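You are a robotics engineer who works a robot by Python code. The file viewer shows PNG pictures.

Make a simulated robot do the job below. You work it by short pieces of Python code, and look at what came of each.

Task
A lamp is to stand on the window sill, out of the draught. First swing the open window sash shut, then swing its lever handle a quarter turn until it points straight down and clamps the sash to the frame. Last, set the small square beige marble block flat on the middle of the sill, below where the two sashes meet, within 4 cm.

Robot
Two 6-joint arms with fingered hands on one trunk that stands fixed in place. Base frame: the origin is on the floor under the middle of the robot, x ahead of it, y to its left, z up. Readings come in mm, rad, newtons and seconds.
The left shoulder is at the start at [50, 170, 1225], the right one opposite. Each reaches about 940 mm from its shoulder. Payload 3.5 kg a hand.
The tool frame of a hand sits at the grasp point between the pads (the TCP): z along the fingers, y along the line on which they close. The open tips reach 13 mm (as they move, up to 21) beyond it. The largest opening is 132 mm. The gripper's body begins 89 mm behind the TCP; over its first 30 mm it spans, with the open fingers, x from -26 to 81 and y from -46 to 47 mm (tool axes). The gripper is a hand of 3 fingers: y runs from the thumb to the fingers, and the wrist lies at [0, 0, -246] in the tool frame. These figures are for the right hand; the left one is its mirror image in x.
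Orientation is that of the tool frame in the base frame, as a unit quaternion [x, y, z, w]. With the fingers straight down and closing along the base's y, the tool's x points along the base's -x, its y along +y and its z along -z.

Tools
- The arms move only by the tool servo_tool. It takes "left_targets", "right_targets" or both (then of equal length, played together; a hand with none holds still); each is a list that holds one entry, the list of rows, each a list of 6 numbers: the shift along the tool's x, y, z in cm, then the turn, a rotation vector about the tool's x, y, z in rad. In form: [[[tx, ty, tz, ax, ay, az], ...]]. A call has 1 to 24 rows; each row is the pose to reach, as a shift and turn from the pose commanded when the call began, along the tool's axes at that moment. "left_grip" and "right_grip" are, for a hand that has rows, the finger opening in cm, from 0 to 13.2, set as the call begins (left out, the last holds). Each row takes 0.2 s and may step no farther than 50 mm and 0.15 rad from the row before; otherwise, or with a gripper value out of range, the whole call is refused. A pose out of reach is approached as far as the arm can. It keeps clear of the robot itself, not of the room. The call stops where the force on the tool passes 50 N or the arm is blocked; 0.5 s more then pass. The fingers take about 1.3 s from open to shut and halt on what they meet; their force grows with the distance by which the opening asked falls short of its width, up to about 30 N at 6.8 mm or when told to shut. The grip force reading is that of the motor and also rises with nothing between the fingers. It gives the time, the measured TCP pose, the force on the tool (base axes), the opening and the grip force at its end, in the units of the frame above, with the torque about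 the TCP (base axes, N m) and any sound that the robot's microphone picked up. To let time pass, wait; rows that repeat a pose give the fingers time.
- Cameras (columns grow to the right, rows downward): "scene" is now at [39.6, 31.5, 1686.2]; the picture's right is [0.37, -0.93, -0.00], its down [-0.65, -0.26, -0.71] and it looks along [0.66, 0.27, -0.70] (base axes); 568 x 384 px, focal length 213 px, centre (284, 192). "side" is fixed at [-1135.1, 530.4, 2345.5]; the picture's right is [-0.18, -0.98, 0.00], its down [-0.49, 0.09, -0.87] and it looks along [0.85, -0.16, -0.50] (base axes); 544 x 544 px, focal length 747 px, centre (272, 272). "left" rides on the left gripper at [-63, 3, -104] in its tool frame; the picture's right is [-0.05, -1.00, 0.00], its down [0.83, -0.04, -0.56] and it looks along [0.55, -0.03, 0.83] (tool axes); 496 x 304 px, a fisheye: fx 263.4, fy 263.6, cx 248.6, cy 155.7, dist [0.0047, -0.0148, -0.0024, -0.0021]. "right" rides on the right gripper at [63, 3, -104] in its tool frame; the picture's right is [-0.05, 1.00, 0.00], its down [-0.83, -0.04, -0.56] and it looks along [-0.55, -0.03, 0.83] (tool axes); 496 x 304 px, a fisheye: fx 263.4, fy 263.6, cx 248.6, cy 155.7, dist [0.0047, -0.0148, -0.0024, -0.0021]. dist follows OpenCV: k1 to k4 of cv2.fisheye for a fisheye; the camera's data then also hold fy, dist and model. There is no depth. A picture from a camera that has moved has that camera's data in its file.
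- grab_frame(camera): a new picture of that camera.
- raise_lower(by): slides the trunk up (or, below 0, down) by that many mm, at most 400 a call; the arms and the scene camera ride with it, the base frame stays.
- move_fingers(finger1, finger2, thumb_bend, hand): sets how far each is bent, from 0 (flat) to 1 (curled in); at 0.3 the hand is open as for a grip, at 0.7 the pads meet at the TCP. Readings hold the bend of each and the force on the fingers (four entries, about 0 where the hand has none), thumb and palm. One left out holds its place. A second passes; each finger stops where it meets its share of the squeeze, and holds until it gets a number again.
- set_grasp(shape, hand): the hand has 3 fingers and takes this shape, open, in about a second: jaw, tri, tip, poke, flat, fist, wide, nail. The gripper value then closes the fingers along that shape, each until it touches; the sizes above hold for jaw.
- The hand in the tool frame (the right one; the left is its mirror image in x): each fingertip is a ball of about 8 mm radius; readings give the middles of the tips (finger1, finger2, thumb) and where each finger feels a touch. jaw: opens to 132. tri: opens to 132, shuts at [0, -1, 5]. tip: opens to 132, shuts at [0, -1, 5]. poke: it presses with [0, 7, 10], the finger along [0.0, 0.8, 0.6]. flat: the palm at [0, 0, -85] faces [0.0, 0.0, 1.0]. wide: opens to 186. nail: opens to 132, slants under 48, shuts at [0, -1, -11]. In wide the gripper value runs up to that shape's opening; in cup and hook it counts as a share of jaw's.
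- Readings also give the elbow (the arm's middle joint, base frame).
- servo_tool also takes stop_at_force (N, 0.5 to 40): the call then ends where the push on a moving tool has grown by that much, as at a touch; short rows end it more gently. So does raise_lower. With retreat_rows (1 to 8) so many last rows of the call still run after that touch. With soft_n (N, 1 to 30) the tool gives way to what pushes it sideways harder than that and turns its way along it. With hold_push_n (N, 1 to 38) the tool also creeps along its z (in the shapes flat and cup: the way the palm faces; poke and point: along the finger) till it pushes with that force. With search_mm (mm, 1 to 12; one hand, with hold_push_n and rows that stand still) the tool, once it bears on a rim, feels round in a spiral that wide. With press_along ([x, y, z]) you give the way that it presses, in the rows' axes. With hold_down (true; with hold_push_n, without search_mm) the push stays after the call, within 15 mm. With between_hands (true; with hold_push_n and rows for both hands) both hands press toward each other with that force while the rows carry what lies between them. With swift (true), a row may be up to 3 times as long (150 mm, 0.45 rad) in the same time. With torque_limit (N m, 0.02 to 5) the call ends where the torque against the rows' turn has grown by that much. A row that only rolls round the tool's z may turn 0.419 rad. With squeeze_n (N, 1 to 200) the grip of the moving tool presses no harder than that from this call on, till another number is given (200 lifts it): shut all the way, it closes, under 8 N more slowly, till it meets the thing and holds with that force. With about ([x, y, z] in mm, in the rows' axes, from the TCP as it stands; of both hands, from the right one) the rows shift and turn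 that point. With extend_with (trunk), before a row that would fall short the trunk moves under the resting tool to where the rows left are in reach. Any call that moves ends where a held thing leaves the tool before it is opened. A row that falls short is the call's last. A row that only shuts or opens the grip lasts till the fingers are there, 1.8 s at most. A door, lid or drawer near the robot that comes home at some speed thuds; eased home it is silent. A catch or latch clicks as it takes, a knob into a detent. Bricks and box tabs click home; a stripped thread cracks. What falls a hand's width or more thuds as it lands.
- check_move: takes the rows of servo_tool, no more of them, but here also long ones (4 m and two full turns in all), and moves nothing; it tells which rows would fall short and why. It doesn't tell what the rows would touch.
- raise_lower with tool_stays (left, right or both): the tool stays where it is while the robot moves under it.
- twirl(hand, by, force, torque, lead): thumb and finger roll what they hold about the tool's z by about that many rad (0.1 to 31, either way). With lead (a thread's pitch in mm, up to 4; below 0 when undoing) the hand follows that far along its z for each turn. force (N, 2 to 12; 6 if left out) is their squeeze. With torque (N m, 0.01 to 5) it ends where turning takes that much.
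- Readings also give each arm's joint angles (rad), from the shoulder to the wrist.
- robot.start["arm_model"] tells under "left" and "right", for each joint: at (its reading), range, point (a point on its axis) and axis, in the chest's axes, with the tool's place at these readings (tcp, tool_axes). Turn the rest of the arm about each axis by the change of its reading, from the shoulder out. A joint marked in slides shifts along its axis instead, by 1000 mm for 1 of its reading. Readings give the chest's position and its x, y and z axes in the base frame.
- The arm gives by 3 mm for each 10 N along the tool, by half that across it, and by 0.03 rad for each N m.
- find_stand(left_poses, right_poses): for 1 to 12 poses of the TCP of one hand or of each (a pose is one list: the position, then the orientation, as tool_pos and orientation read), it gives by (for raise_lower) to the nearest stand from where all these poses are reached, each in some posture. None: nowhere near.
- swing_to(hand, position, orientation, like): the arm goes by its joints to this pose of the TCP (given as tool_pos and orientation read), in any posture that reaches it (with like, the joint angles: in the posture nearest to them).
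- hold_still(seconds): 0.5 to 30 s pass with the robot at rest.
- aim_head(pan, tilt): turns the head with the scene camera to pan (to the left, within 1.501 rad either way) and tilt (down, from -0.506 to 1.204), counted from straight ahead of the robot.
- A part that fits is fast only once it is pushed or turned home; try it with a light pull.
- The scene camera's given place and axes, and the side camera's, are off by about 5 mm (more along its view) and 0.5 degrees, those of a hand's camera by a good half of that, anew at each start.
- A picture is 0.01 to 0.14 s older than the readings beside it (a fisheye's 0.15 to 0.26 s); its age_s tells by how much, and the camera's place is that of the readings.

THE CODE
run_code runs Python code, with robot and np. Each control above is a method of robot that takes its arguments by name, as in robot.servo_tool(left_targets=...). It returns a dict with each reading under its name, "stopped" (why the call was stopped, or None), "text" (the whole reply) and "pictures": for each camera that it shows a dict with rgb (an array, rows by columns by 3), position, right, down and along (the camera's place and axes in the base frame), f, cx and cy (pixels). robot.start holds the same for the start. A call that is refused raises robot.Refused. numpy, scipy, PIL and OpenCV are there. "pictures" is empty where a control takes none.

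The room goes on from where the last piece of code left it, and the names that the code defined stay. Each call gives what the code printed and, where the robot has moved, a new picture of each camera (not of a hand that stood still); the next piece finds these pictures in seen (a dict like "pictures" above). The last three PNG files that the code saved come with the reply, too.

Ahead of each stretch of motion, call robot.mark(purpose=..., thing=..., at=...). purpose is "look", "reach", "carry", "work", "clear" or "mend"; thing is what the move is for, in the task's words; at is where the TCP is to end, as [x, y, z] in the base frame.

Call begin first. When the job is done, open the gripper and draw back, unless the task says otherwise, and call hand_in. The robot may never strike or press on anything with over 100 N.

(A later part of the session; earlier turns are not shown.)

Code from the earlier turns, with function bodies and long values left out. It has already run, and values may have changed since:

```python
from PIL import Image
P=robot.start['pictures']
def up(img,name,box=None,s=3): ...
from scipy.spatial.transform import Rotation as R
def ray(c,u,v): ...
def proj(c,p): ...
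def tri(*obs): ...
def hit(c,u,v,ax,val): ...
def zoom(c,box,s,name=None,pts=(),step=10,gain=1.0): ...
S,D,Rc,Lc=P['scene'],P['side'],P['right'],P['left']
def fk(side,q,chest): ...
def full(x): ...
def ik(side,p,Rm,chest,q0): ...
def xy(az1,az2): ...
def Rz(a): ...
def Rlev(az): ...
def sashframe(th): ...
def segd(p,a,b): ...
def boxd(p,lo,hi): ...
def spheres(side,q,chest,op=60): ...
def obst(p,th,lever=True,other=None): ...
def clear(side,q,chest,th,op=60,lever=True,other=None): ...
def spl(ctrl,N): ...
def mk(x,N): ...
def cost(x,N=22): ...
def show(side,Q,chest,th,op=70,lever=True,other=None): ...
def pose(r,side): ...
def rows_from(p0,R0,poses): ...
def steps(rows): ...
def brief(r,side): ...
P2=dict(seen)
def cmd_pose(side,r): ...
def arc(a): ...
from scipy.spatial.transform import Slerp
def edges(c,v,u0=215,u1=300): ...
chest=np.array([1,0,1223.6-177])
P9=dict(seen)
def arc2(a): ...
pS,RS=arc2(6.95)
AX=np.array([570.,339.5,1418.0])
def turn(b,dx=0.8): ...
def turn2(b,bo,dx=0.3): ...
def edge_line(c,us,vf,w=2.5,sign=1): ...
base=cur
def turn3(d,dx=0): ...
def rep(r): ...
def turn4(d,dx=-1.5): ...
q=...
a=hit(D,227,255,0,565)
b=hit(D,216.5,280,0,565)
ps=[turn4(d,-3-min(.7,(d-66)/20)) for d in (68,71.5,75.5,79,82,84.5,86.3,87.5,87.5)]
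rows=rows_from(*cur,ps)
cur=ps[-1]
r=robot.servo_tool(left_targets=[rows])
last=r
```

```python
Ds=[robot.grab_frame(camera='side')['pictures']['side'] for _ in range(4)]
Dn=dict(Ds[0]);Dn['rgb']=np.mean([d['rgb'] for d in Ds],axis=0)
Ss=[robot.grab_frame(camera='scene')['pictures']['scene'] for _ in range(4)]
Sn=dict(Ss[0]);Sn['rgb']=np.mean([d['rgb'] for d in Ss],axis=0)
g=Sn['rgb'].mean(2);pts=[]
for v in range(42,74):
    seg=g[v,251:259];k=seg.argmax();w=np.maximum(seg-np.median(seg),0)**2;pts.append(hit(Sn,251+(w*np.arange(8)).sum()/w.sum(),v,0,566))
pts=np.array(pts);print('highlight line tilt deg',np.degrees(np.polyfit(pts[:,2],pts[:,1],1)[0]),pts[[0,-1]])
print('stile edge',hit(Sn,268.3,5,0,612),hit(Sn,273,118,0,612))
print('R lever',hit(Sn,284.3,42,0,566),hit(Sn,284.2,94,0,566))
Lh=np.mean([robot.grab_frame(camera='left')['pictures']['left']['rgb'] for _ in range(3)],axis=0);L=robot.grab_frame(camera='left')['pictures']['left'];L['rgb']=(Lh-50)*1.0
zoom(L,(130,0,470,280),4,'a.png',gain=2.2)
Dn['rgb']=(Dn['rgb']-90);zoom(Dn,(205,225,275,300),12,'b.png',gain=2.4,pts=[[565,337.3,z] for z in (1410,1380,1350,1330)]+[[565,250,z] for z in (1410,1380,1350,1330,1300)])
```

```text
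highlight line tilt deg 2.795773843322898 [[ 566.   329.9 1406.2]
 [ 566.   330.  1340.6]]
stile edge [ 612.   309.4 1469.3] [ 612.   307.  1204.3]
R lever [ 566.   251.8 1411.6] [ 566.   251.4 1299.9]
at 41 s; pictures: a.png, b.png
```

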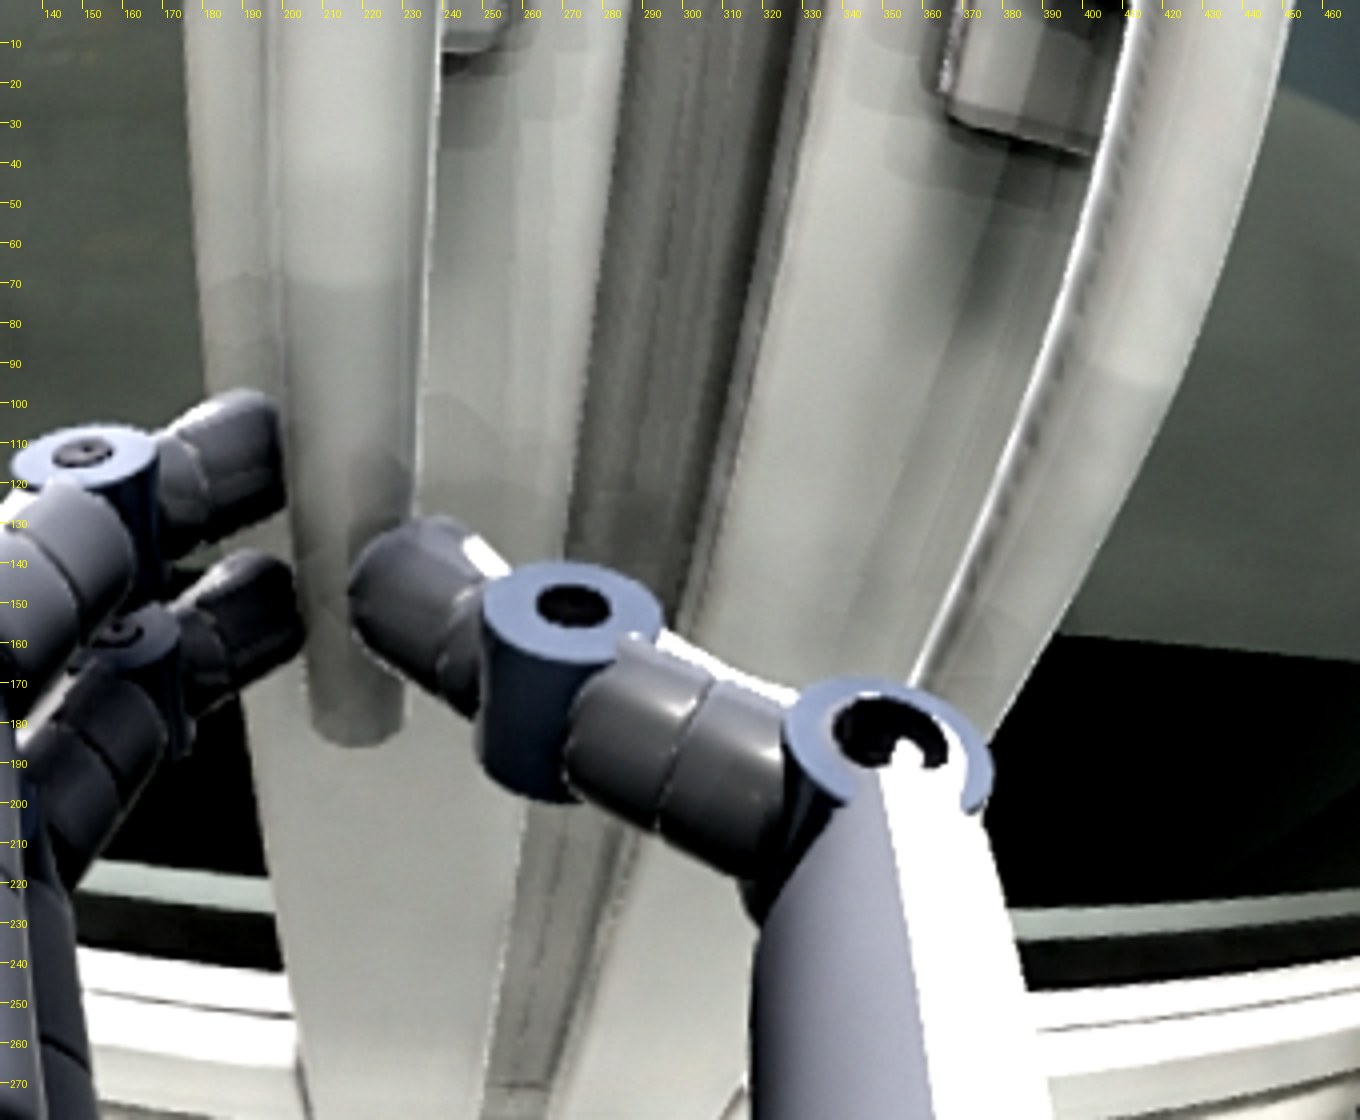

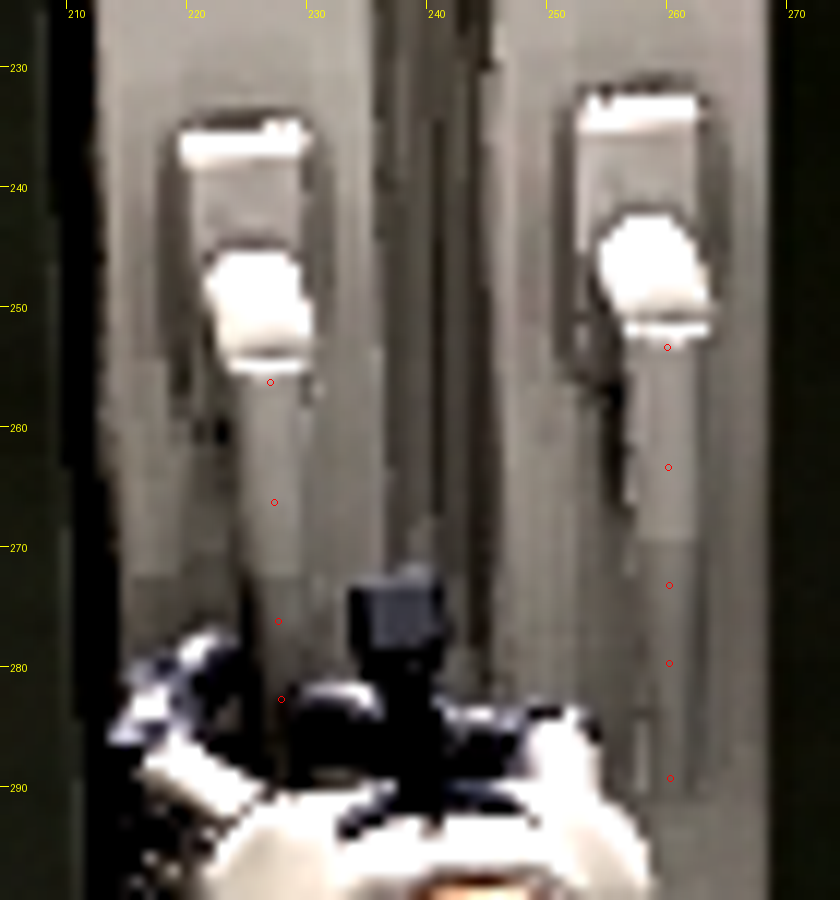

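```python
a=hit(L,218.3,10,0,572);b=hit(L,218.2,180,0,572);print(a,b,'tilt',np.degrees(np.arctan2(b[1]-a[1],a[2]-b[2])))
print('stile edges',hit(L,176,10,0,614),hit(L,203.5,270,0,614),hit(L,285,10,0,614),hit(L,250,270,0,614))
Rs=[robot.grab_frame(camera='right')['pictures']['right'] for _ in range(4)]
R3=dict(Rs[0]);R3['rgb']=np.mean([d['rgb'] for d in Rs],axis=0);print(R3['position'],P9['right']['position'],last['right_tool_pos'])
zoom(R3,(30,0,300,230),5,'a.png',gain=1.7)
zoom(P2['right'],(70,0,290,170),6,'b.png',gain=1.6)
```

```text
[ 572.  347. 1387.] [ 572.   346.3 1296.5] tilt -0.4431629376427646
stile edges [ 614.   376.5 1379.6] [ 614.   375.4 1071.4] [ 614.   318.1 1382.6] [ 614.   314.1 1085.8]
[ 497.7 -163.6 1147.3] [ 499.9 -165.2 1146.6] [559.9, -166.4, 1044.8]
at 41 s; pictures: a.png, b.png
```

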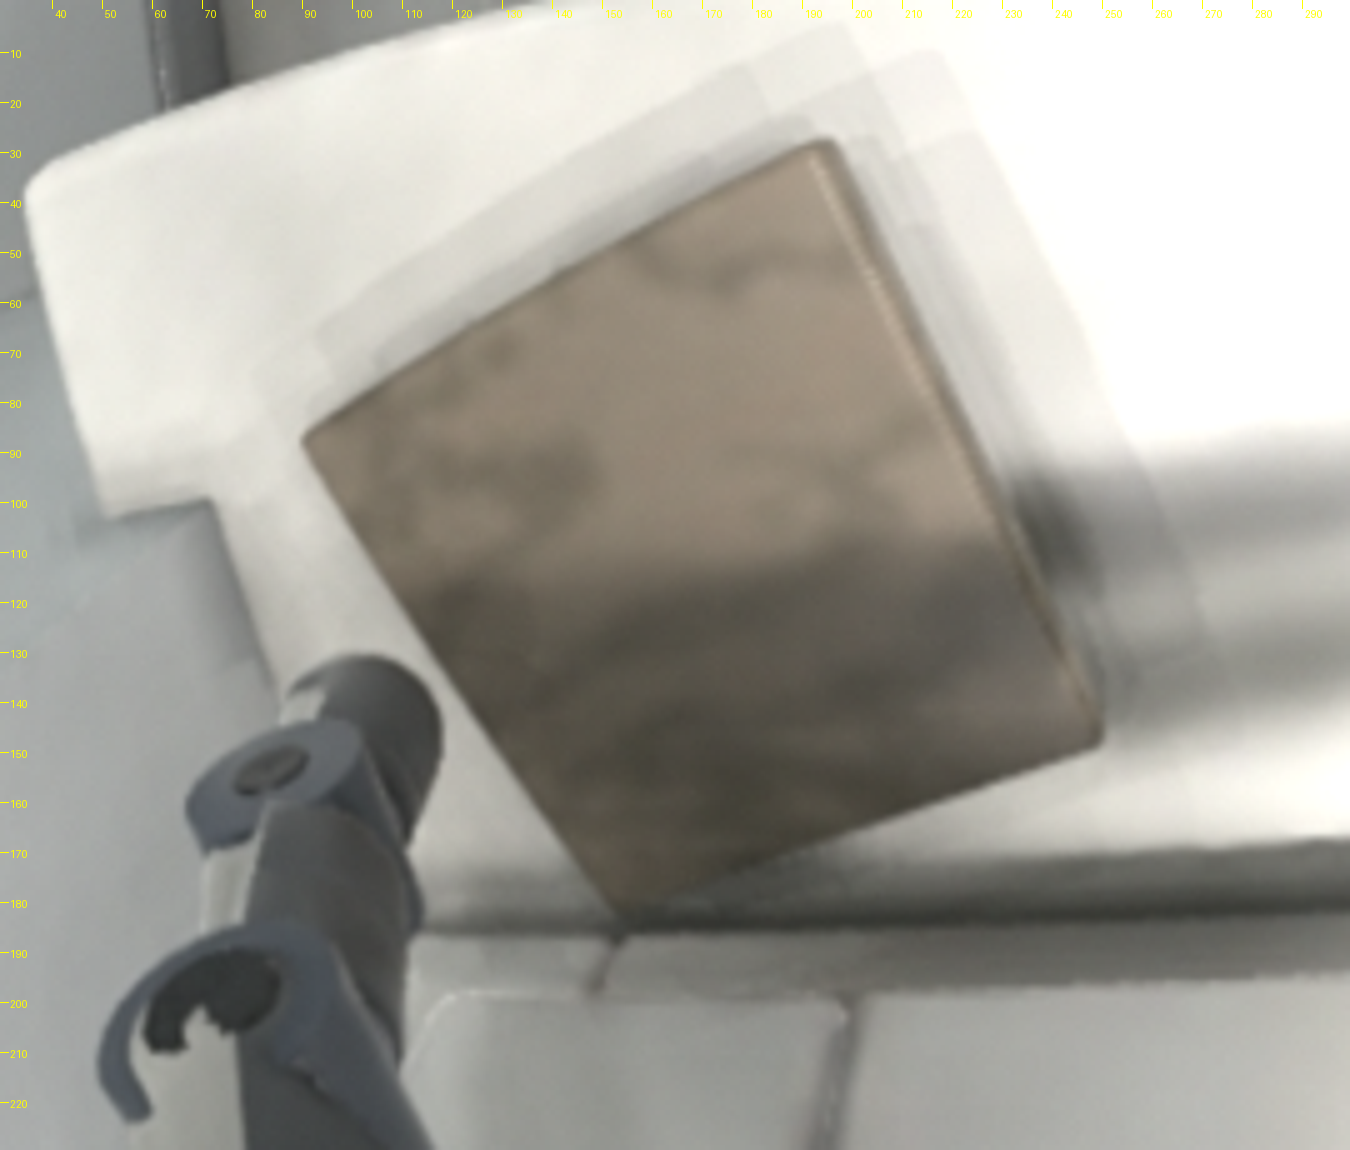

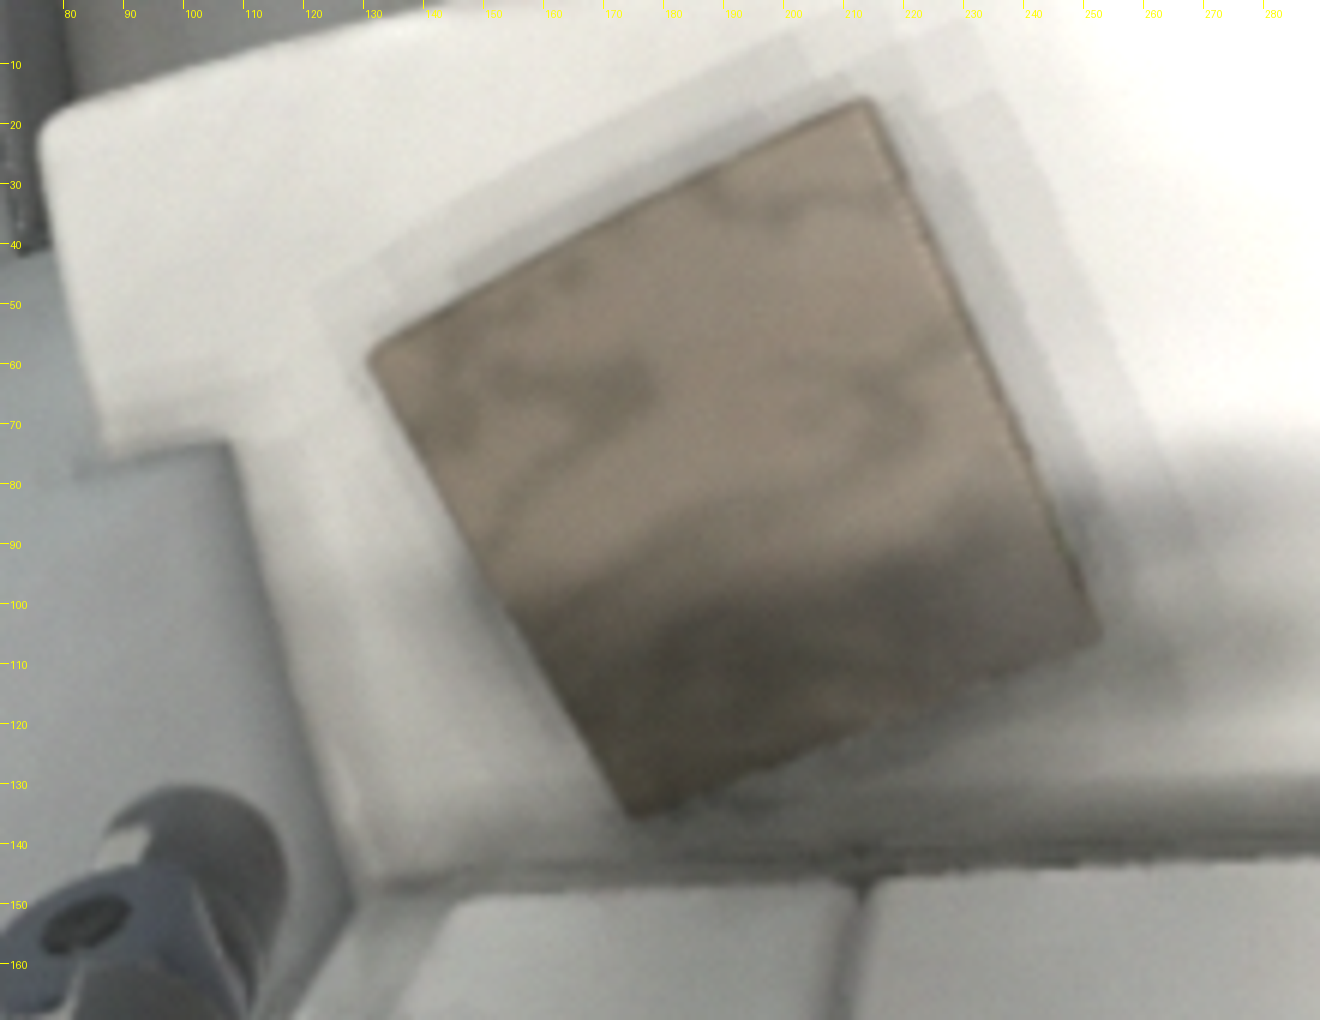

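```python
R1,R2=P['right'],P2['right']
obs={'A':[(R1,252,68.5),(R2,253.3,105.5),(R3,250.5,148),(Lc,463.5,73.5)],
     'B':[(R1,226.3,10),(R2,213.3,15.3),(R3,192.5,27.5),(Lc,460.7,116.5)],
     'D':[(R1,169.5,36),(R2,130.3,58.5),(R3,89.5,87),(Lc,486.5,109.5)],
     'C':[(R1,197.5,92),(R2,175,136.8),(R3,154,182.5),(Lc,490.5,70)]}
Cn={}
for k,o in obs.items():
    Cn[k]=tri(*o)[0];print(k,tri(*o),tri(*o[:3])[0],hit(*o[2],2,999))
c=np.mean(list(Cn.values()),axis=0);print('centre',c)
for a,b in ('BA','DC','DB','CA'):
    d=Cn[b]-Cn[a];print(a,b,np.linalg.norm(d[:2]).round(1),np.degrees(np.arctan2(d[1],d[0])).round(1))
print('sill corner',tri((R1,124.5,8.5),(R2,75.5,20),(R3,34,35),(Lc,487.3,126.5)),'notch',tri((R1,148,48),(R2,108,72.7),(R3,71.7,99.3)))
print('sash joint bottom',tri((R1,224,96),(R2,213,146.5),(R3,200.5,198.5)))
for uv in [(460.7,116.5),(457.6,113.5)]: print('B side',hit(Lc,*uv,1,Cn['B'][1]))
for uv in [(463.5,73.5),(460.5,73)]: print('A side',hit(Lc,*uv,1,Cn['A'][1]))
for uv in [(457,102.5),(458.5,74)]: print('foot',hit(Lc,*uv,2,966))
print('foot side cam',hit(D,415.3,375.2,2,968),hit(D,403.3,365.5,2,968))
```

```text
A (array([ 586.5, -167.8, 1001.6]), [1.6, 0.8, 2.4, 1.4]) [ 581.7 -168.  1013.5] [ 590.9 -168.   999. ]
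B (array([ 510.3, -195.3,  999.2]), [1.0, 1.2, 0.5, 1.3]) [ 509.3 -193.6 1010. ] [ 510.4 -195.9  999. ]
D (array([ 535.4, -268.6,  999.3]), [2.3, 1.1, 2.7, 1.7]) [ 533.1 -262.9 1012.1] [ 536.8 -272.   999. ]
C (array([ 611.1, -239.6, 1003.7]), [0.6, 1.7, 2.3, 2.9]) [ 608.3 -238.  1010.4] [ 617.9 -243.4  999. ]
centre [ 560.825 -217.825 1000.95 ]
B A 81.0 19.8
D C 81.1 21.0
D B 77.5 108.9
C A 75.9 108.9
sill corner (array([ 487.7, -340.2,  967. ]), [3.1, 1.7, 3.2, 3.1]) notch (array([ 547.4, -303.4,  984.7]), [0.4, 0.5, 0.2])
sash joint bottom (array([ 611.5, -202.6, 1024.3]), [0.5, 0.8, 1.2])
B side [ 511.7 -195.3  999.6]
B side [ 512.4 -195.3  989.5]
A side [ 585.8 -167.8  999.8]
A side [ 583.9 -167.8  992.4]
foot [ 525.2 -209.1  966. ]
foot [ 577.6 -190.4  966. ]
foot side cam [ 535.6 -210.7  968. ] [ 587.5 -191.3  968. ]
at 41 s; pictures: none, as the robot has not moved
```

```python
pr,Rr=pose(last,'right');tipsR=[pr+Rr@np.array(t) for t in last['right_fingertips']]
print([proj(R3,t).round(1) for t in tipsR])
def circ(c,t,r=8):
    d=t-c['position'];d/=np.linalg.norm(d);a=np.cross(d,[0,0,1.]);a/=np.linalg.norm(a);b=np.cross(d,a)
    return [t+r*(np.cos(x)*a+np.sin(x)*b) for x in np.linspace(0,6.28,14)]
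i1=zoom(R3,(70,115,140,185),8,None,gain=1.7,pts=circ(R3,tipsR[2]));i2=zoom(R3,(360,85,430,185),8,None,gain=1.7,pts=circ(R3,tipsR[0])+circ(R3,tipsR[1]))
im=Image.new('RGB',(1120,800));im.paste(i1,(0,0));im.paste(i2,(560,0));im.save('a.png')
zoom(P9['scene'],(375,180,445,245),14,'b.png',gain=1.5,pts=tipsR+list(Cn.values()))
zoom(P2['side'],(370,320,440,385),14,'c.png',gain=1.3,pts=[np.array([563.1,-170.3,1105.1])+Rr@np.array(t) for t in last['right_fingertips']]+list(Cn.values()))
print('S+D only',tri((S,391,240.5),(D,398.7,358)),tri((S,398,260.5),(D,415.3,371)))
```

```text
[array([397.7, 112.1]), array([388.2, 153.3]), array([108.3, 147.1])]
S+D only (array([ 602.6, -179.2,  987.1]), [0.9, 0.9]) (array([ 518.3, -201.3,  998. ]), [0.2, 0.2])
at 41 s; pictures: a.png, b.png, c.png
```

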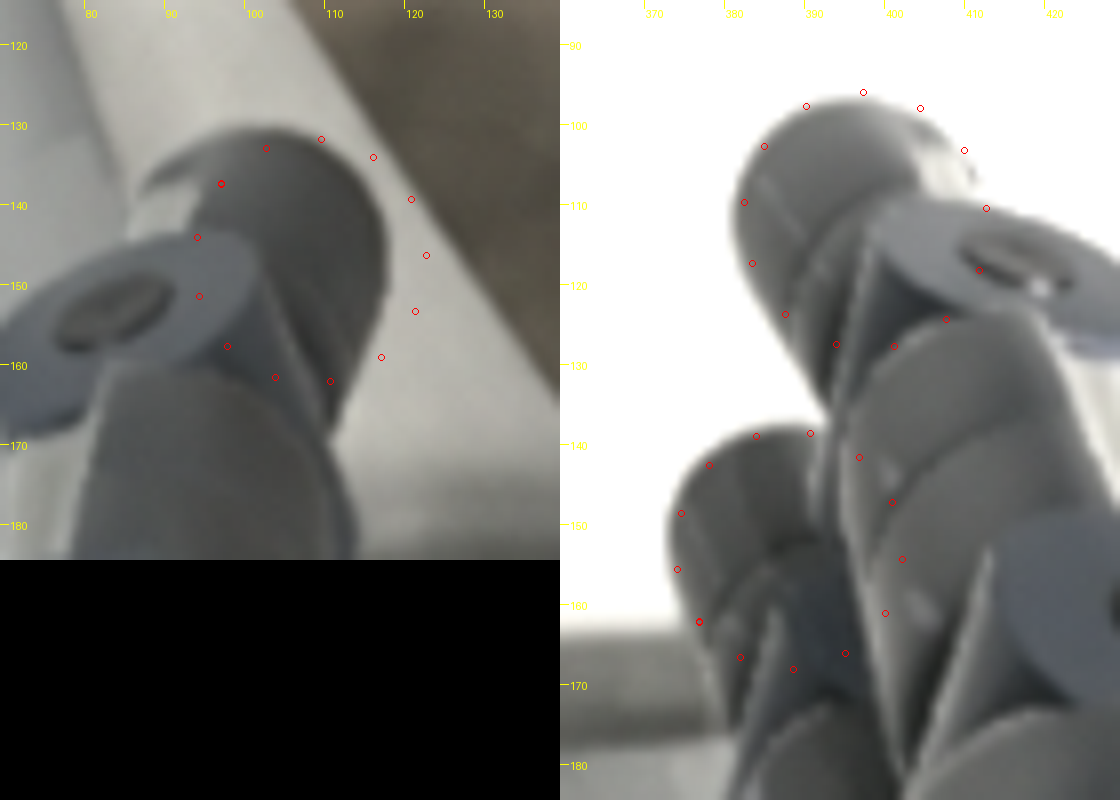

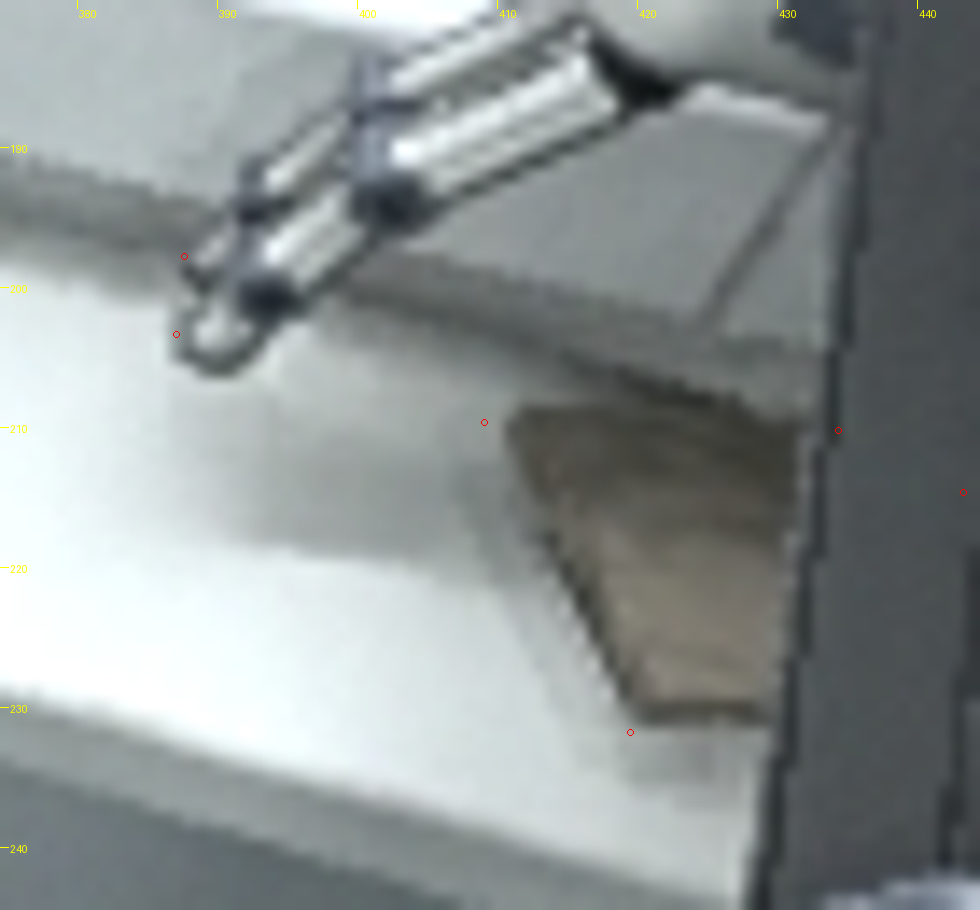

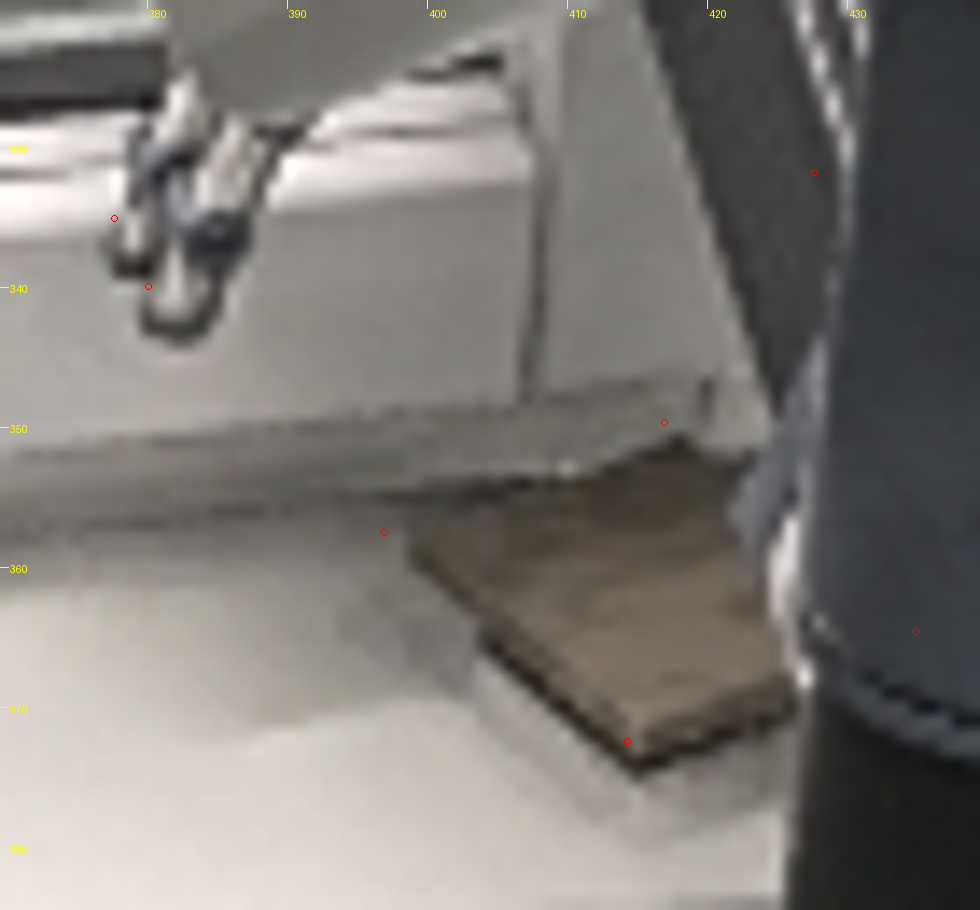

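```python
Rdown=np.diag([-1.,1,-1])
def Rblk(az,lean=11): return Rz(az)@R.from_euler('y',-lean,degrees=True).as_matrix()@Rdown
BC=np.array([561.,-217.8,996.5]);RB=Rblk(19.5);GB=BC-4.5*RB[:,2]
# left: unload, then back and to the left
pL,RL=cur
lp=[(np.array([568.5,322,1328.]),RL),(np.array([563,334,1328.]),RL),(np.array([556,340,1328.]),Rz(-1.5)@RL)]
for az,ps_,zz in [(38,-6,1361),(43,-10,1361),(49,-13,1362),(55,-13.5,1364),(60.5,-12,1366),(65,-9.5,1368),(68,-7.5,1369),(69,-7,1369)]:
    W=np.array([50+322*np.cos(np.radians(az)),170+322*np.sin(np.radians(az)),zz]);Rm=Rz(ps_)@RL;lp.append((W+246*Rm[:,2],Rm))
rowsL=rows_from(pL,RL,lp)
q=np.array(last['left_joint angles'])
for p,Rm in lp:
    q,e=ik('left',p,Rm,chest,q);print(p.round(),q.round(2),(Rm.T@(np.array([572,342,1328])-p)).round())
pR,RR=cmd_pose('right',last);print('right cmd',pR)
sl=Slerp([0,1],R.from_matrix([RR,RB]))
fl=[.05,.2,.4,.62,.81,.94,1,1,1,1,1];fz=[0,0,0,0,.03,.12,.3,.55,.78,.94,1]
rp=[(pR+(GB-pR)*np.array([a,a,b]),sl(a).as_matrix()) for a,b in zip(fl,fz)]
rowsR=rows_from(pR,RR,rp)
q=np.array(last['right_joint angles'])
for p,Rm in rp[::2]:
    q,e=ik('right',p,Rm,chest,q);print(p.round(),q.round(2),clear('right',q,chest,0,105,False).round())
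print(steps(rowsL)[:2],steps(rowsR)[:2])
print(robot.check_move(left_targets=[rowsL],right_targets=[rowsR])['text'])
```

```text
[ 568.  322. 1328.] [ 0.51  2.35  0.    0.02  0.6  -1.03  1.18] [-1. 20.  3.]
[ 563.  334. 1328.] [ 0.55  2.35  0.    0.02  0.65 -1.04  1.15] [-1.  8.  9.]
[ 556.  340. 1328.] [ 0.59  2.35  0.    0.03  0.72 -1.07  1.1 ] [-2.  2. 16.]
[ 546.  342. 1328.] [ 0.66  2.34  0.    0.03  0.86 -1.14  1.02] [-3.  3. 26.]
[ 525.  346. 1328.] [ 0.75  2.34  0.    0.03  1.   -1.23  0.94] [-6.  4. 46.]
[ 499.  357. 1329.] [ 0.86  2.34  0.    0.03  1.13 -1.33  0.89] [-9.  2. 74.]
[ 472.  376. 1331.] [ 0.96  2.35  0.    0.03  1.21 -1.41  0.86] [-11. -10. 105.]
[ 447.  399. 1333.] [ 1.06  2.35  0.    0.03  1.26 -1.46  0.84] [-12. -29. 134.]
[ 426.  421. 1335.] [ 1.13  2.35  0.    0.03  1.29 -1.48  0.84] [-12. -53. 156.]
[ 412.  436. 1336.] [ 1.19  2.36  0.    0.04  1.3  -1.49  0.84] [-13. -72. 170.]
[ 407.  440. 1336.] [ 1.2   2.36  0.    0.04  1.31 -1.5   0.84] [-13. -77. 175.]
right cmd [ 561.19083591 -169.91500516 1042.96408751]
[ 561. -172. 1043.] [ 0.    2.01  0.    0.14 -0.   -2.   -1.59] [ 25.  23.  28.  53.  51.  54.  37.  35.  34.  40.  19.  89.  17.  22.
  14.  54. 102. 139. 181.]
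[ 561. -189. 1043.] [ 0.05  2.03  0.    0.13  0.02 -1.95 -1.75] [ 32.  33.  39.  59.  61.  64.  30.  29.  31.  36.  23.  91.  19.  27.
  23.  65. 108. 141. 187.]
[ 560. -209. 1042.] [ 0.11  2.03  0.    0.11  0.06 -1.89 -1.93] [ 41.  45.  51.  57.  72.  76.  21.  22.  22.  39.  28.  77.  29.  40.
  40.  69. 106. 145. 194.]
[ 560. -218. 1030.] [ 0.14  2.02  0.    0.1   0.09 -1.84 -2.02] [ 45.  51.  55.  45.  72.  80.  18.  15.  14.  43.  30.  67.  34.  45.
  37.  65. 106. 148. 200.]
[ 560. -218. 1010.] [ 0.14  1.98  0.    0.09  0.09 -1.81 -2.02] [ 30.  51.  54.  25.  52.  80.  18.  15.  14.  43.  30.  67.  34.  45.
  37.  65. 108. 150. 203.]
[ 560. -218. 1001.] [ 0.14  1.96  0.    0.09  0.09 -1.79 -2.02] [ 21.  48.  54.  15.  43.  71.  18.  15.  14.  43.  30.  67.  34.  45.
  37.  65. 108. 151. 203.]
(array([12.3, 13.2,  9.2, 10.1, 21.2, 29. , 32.9, 33.6, 30.1, 20.8,  6.5]), array([0.   , 0.   , 0.026, 0.079, 0.07 , 0.052, 0.009, 0.026, 0.044,
       0.035, 0.009])) (array([ 2.4,  7.2,  9.6, 10.6,  9.2,  7.3,  8.1, 10.5,  9.7,  6.7,  2.5]), array([0.019, 0.058, 0.078, 0.086, 0.074, 0.051, 0.023, 0.   , 0.   ,
       0.   , 0.   ]))
every row is in reach
left fingertips at the last pose, as now bent (base frame): [[418.0, 466.0, 1347.0], [416.0, 465.0, 1323.0], [402.0, 444.0, 1337.0]]
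right fingertips at the last pose, as now bent (base frame): [[525.0, -152.0, 994.0], [548.0, -144.0, 998.0], [586.0, -288.0, 996.0]]
at 41 s; pictures: scene, side
```

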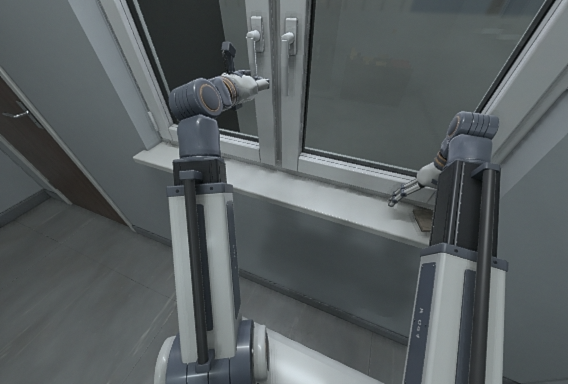

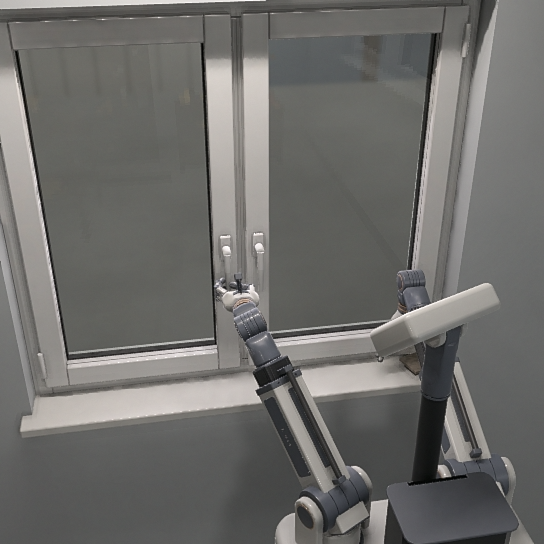

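```python
robot.mark(purpose='clear',thing='lever handle',at=lp[-1][0].round(1).tolist())
r=robot.servo_tool(left_targets=[rowsL],left_grip=5.5);brief(r,'left');last=r
assert r['stopped'] is None
pR,RR=cmd_pose('right',r);print(pR,r['right_tool_pos'])
sl=Slerp([0,1],R.from_matrix([RR,RB]))
fl=[.1,.33,.6,.83,.96,1,1,1];fz=[0,0,.03,.15,.38,.67,.9,1]
rp=[(pR+(GB-pR)*np.array([a,a,b]),sl(a).as_matrix()) for a,b in zip(fl,fz)]
robot.mark(purpose='reach',thing='small square beige marble block',at=GB.round(1).tolist())
r=robot.servo_tool(right_targets=[rows_from(pR,RR,rp)],right_grip=10.4);brief(r,'right');last=r
```

```text
stopped None t 44.1 chest [-0.0, 1.4, 1045.8]
  tool_pos [405.8, 440.8, 1336.9]
  orientation [0.036, 0.752, -0.052, 0.656]
  wrist_force [0.7, 0.0, 0.4]
  moment [-0.03, -0.01, 0.01]
  width 54.7
  grasp_force 0.1
  finger forces [0.0, 0.0, 0.1, 0.0, 0.0, 0.1]
  joint angles [1.213, 2.361, 0.0, 0.037, 1.311, -1.506, 0.845]
["left joints allow a turn about the tool's z of: [3.84, -2.094]"]
[ 561.2        -169.93333333 1042.86666667] [562.8, -168.5, 1042.3]
stopped None t 46.8 chest [-0.1, 1.3, 1045.8]
  tool_pos [559.9, -217.2, 1000.0]
  orientation [-0.167, 0.981, 0.016, 0.095]
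  wrist_force [-0.4, 0.0, -0.4]
  moment [-0.02, 0.0, -0.02]
  width 103.0
  grasp_force 0.1
  finger forces [0.1, 0.0, 0.0, 0.1, 0.1, 0.0]
  joint angles [0.136, 1.965, 0.0, 0.089, 0.091, -1.792, -2.016]
["right joints allow a turn about the tool's z of: [4.887, -0.873]"]
at 47 s; pictures: scene, right, left, side
```

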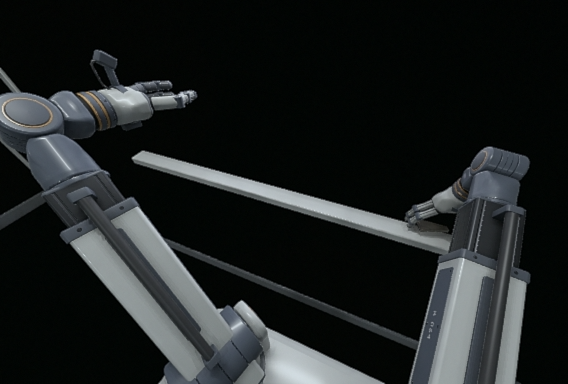

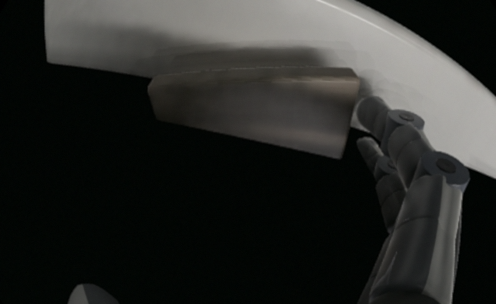

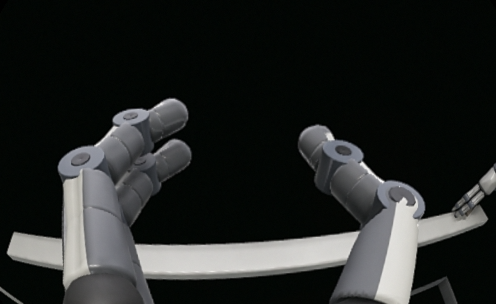

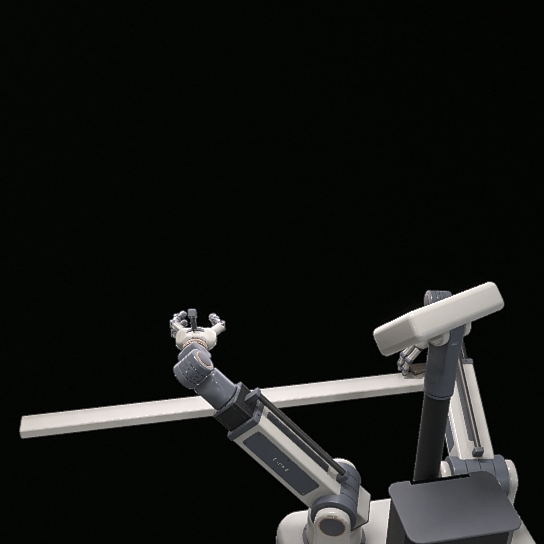

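```python
print(last['text'])
ims=[]
for cam in ('scene','side','right','left'):
    g=robot.grab_frame(camera=cam);c=g['pictures'][cam];print(cam,np.asarray(c['rgb']).mean(),g['text'][:200]);ims.append(c)
zoom(ims[0],(0,0,568,384),2,'a.png',step=50);zoom(ims[1],(0,0,544,544),2,'b.png',step=50);zoom(ims[2],(0,0,496,304),2,'c.png',step=50,gain=1.5)
```

```text
time: 46.8
left_tool_pos: [406.0, 439.7, 1336.4]
left_orientation: [0.036, 0.752, -0.052, 0.656]
left_wrist_force: [1.1, -0.1, 0.6]
left_moment: [0.01, 0.02, -0.01]
left_width: 54.7
left_grasp_force: 0.1
left_shape: jaw
left_bend: [0.53, 0.53, 0.54]
left_finger forces: [0.0, 0.0, 0.1, 0.0, 0.0, 0.1]
left_fingertips: [[-12.4, 35.3, 4.7], [11.9, 35.0, 4.6], [0.0, -35.6, 3.9]]
left_joint angles: [1.211, 2.361, 0.0, 0.035, 1.311, -1.506, 0.845]
left_elbow: [136.4, 403.6, 1301.6]
right_tool_pos: [559.9, -217.2, 1000.0]
right_orientation: [-0.167, 0.981, 0.016, 0.095]
right_wrist_force: [-0.4, 0.0, -0.4]
right_moment: [-0.02, 0.0, -0.02]
right_width: 103.0
right_grasp_force: 0.1
right_shape: jaw
right_bend: [0.39, 0.39, 0.39]
right_finger forces: [0.1, 0.0, 0.0, 0.1, 0.1, 0.0]
right_fingertips: [[12.9, 59.8, 5.3], [-11.8, 60.2, 4.6], [0.1, -60.7, 5.1]]
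right_joint angles: [0.136, 1.965, 0.0, 0.089, 0.091, -1.792, -2.016]
right_elbow: [423.0, -218.4, 1202.7]
right joints allow a turn about the tool's z of: [4.887, -0.873]
trunk travel left (down, up): [-532.0, 178.0]
chest position: [-0.1, 1.3, 1045.8]
chest axes: [[1.0, 0.0, -0.0005], [0.0, 1.0, -0.0003], [0.0005, 0.0003, 1.0]]
head pan, tilt: [0.384, 0.78]
scene 33.10874535406886 taken
side 22.6259765625 taken
right 38.62572952037351 taken
left 35.57334332555178 taken
at 47 s; pictures: a.png, b.png, c.png
```

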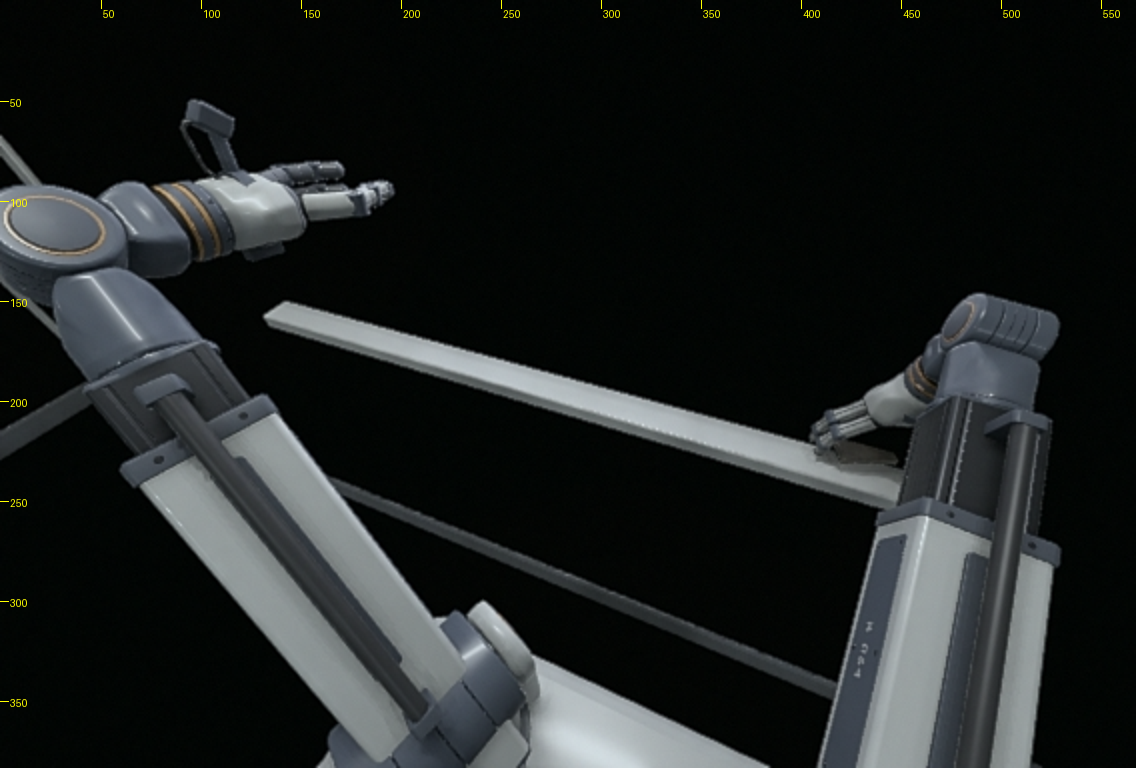

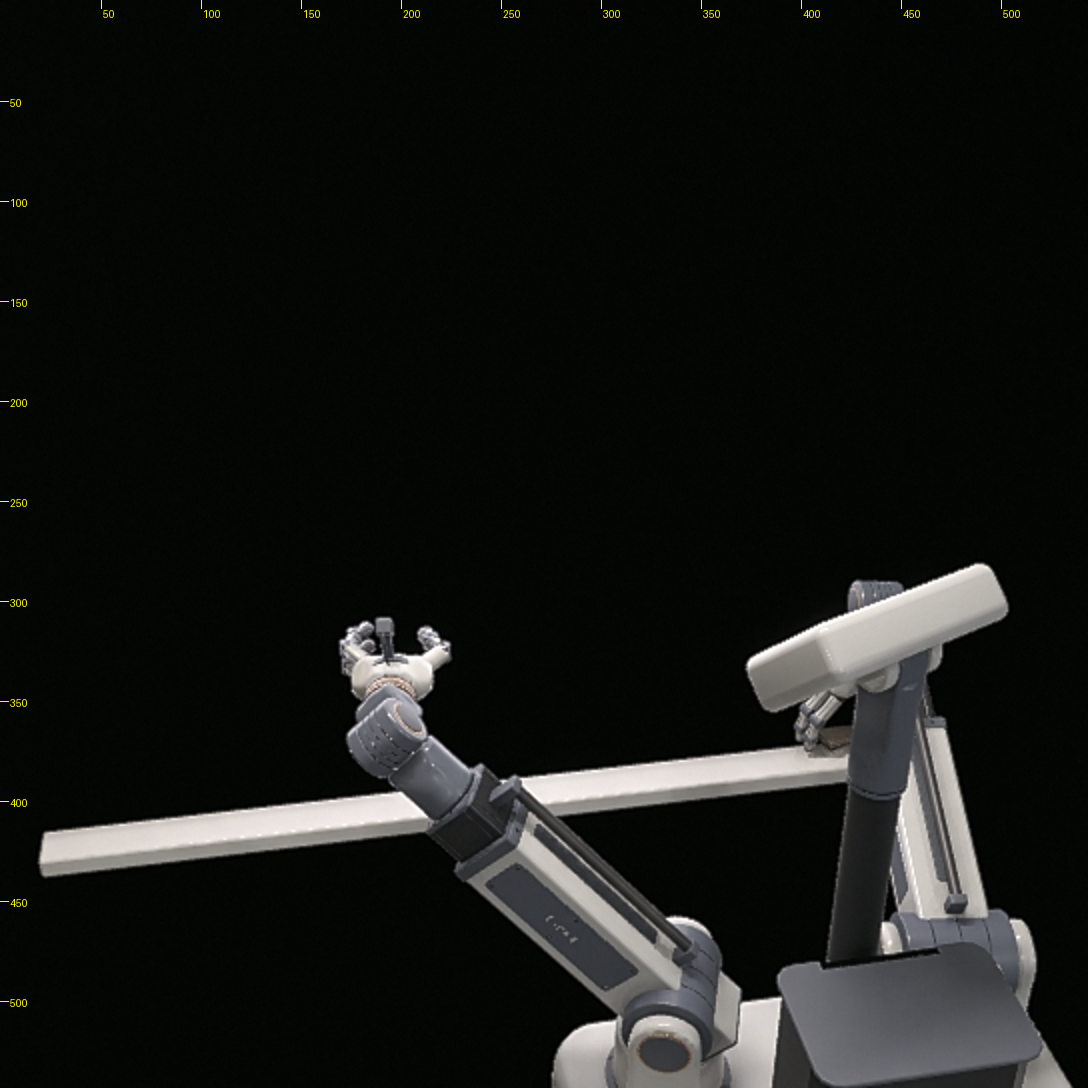

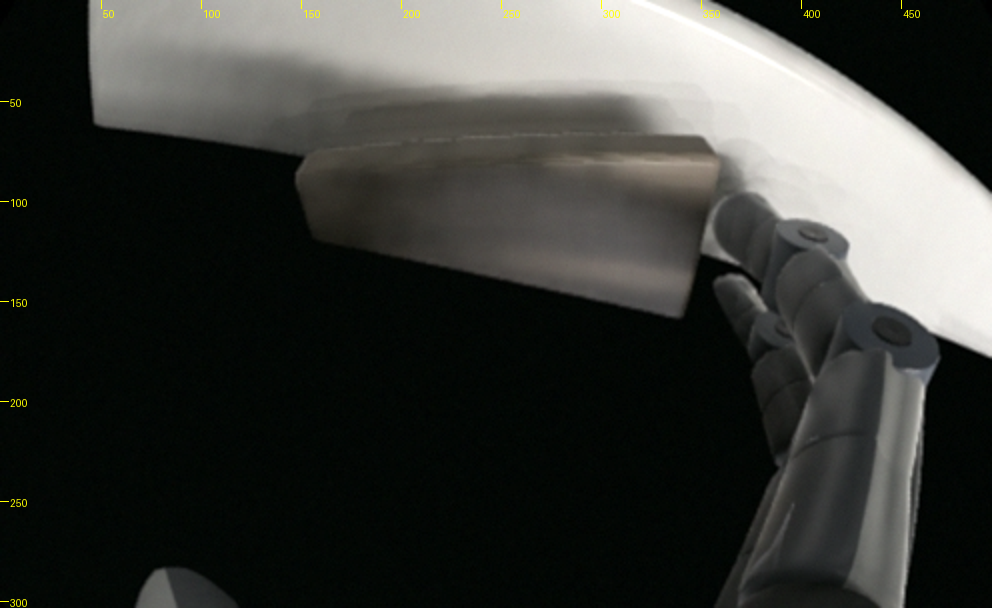

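```python
R4=dict(ims[2]);R4['rgb']=np.mean([robot.grab_frame(camera='right')['pictures']['right']['rgb'] for _ in range(4)],axis=0)
pr,Rr=pose(last,'right');tipsR=[pr+Rr@np.array(t) for t in last['right_fingertips']];print(np.round(tipsR,1))
for z in (996,1000,1004,1008):
    b=hit(R4,358.5,77.5,2,z);d=hit(R4,147,87,2,z);e=hit(R4,341,158,2,z);f=hit(R4,156.5,119,2,z)
    print(z,'B',b,'D',d,'len',np.linalg.norm(b-d).round(1),'cut',e,f)
for z in (962,966,970,974): print(z,'sill cut',hit(R4,46.5,61.5,2,z),hit(R4,148,77,2,z),hit(R4,490,176,2,z),'front',hit(R4,325,0,2,z),hit(R4,494,96,2,z))
print('B',tri((R4,358.5,77.5),(R3,192.5,27.5),(R2,213.3,15.3),(R1,226.3,10)),'D',tri((R4,147,87),(R3,89.5,87),(R2,130.3,58.5),(R1,169.5,36)))
zoom(R4,(130,30,420,190),4,'a.png',gain=2,pts=tipsR)
```

```text
[[ 529.1 -164.6  992.3]
 [ 551.7 -156.3  997.7]
 [ 580.8 -274.2  995. ]]
996 B [ 515.  -183.3  996. ] D [ 544.6 -268.1  996. ] len 89.8 cut [ 560.5 -166.8  996. ] [ 560.9 -262.6  996. ]
1000 B [ 513.7 -185.8 1000. ] D [ 541.9 -267.  1000. ] len 86.0 cut [ 557.2 -169.9 1000. ] [ 557.6 -261.7 1000. ]
1004 B [ 512.3 -188.3 1004. ] D [ 539.3 -265.9 1004. ] len 82.2 cut [ 553.9 -173.1 1004. ] [ 554.3 -260.9 1004. ]
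1008 B [ 510.9 -190.8 1008. ] D [ 536.7 -264.8 1008. ] len 78.4 cut [ 550.6 -176.3 1008. ] [ 551. -260. 1008.]
962 sill cut [ 559.6 -349.3  962. ] [ 560.1 -277.2  962. ] [560.6  71.2 962. ] front [ 493.5 -199.4  962. ] [487.6 -36.5 962. ]
966 sill cut [ 557.2 -346.   966. ] [ 557.7 -276.1  966. ] [558.2  61.5 966. ] front [ 493.1 -200.7  966. ] [487.5 -42.9 966. ]
970 sill cut [ 554.8 -342.7  970. ] [ 555.3 -275.   970. ] [555.7  51.7 970. ] front [ 492.8 -202.   970. ] [487.3 -49.3 970. ]
974 sill cut [ 552.4 -339.3  974. ] [ 552.8 -273.9  974. ] [553.3  42.  974. ] front [ 492.4 -203.4  974. ] [487.1 -55.7 974. ]
B (array([ 509.3, -193.3, 1012.1]), [0.2, 0.3, 0.8, 0.5]) D (array([ 533.2, -262.9, 1012.5]), [0.7, 0.6, 0.6, 0.5])
at 47 s; pictures: a.png
```

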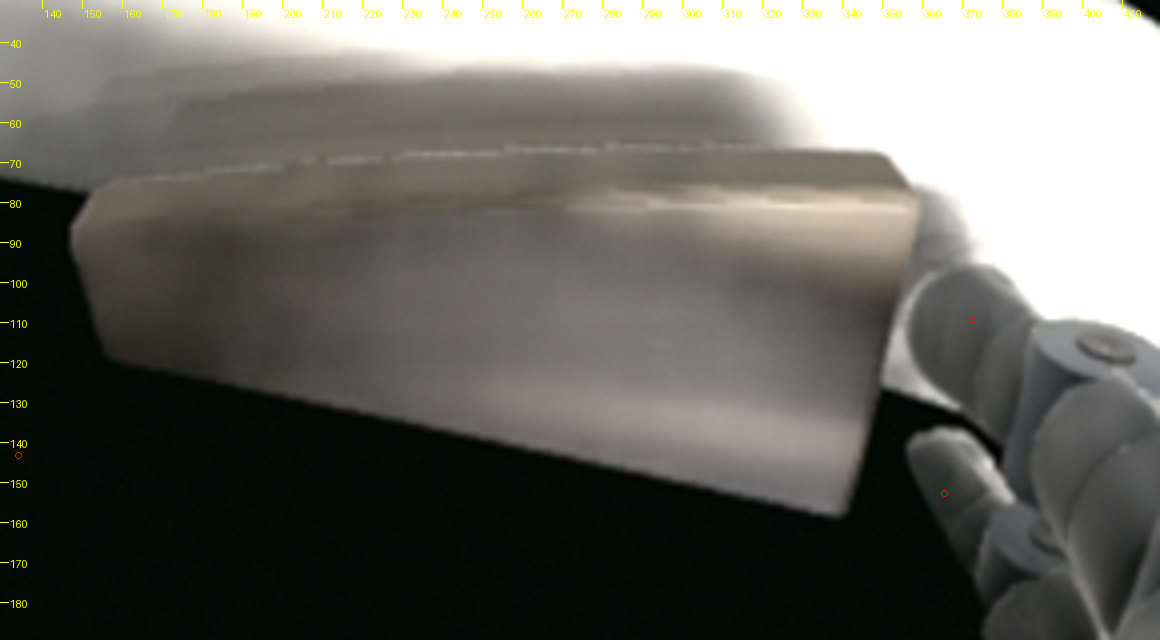

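```python
GB2=GB+np.array([-.5,1.5,5.5])
robot.mark(purpose='reach',thing='small square beige marble block',at=GB2.round(1).tolist())
r=robot.servo_tool(right_targets=[rows_from(GB,RB,[(GB2,RB)])],right_grip=9.2)
r=robot.servo_tool(right_targets=[[[0,0,0,0,0,0]]],right_grip=0.0,squeeze_n=16);brief(r,'right');last=r
print(r.get('right_touch'),r['right_fingertips'],r.get('right_mean force'))
```

```text
stopped None t 49.7 chest [-0.0, 1.3, 1045.8]
  tool_pos [559.6, -216.9, 1006.1]
  orientation [-0.167, 0.981, 0.016, 0.095]
  wrist_force [0.7, -0.1, 1.3]
  moment [-0.04, -0.02, 0.03]
  width 69.6
  grasp_force 15.9
  finger forces [7.2, 7.2, 0.0, 0.0, 14.4, 0.0]
  joint angles [0.136, 1.977, 0.0, 0.089, 0.091, -1.803, -2.014]
["right joints allow a turn about the tool's z of: [4.887, -0.873]"]
[[11.2, 38.9, 3.6], [-12.0, 39.1, 5.2], [0.5, -35.7, 4.2]] [[12.3, 44.4, 5.8], [-11.7, 45.4, 5.4], [-0.3, -41.9, 3.9]] [0.19, -0.15, -0.19]
at 50 s; pictures: scene, right, side
```

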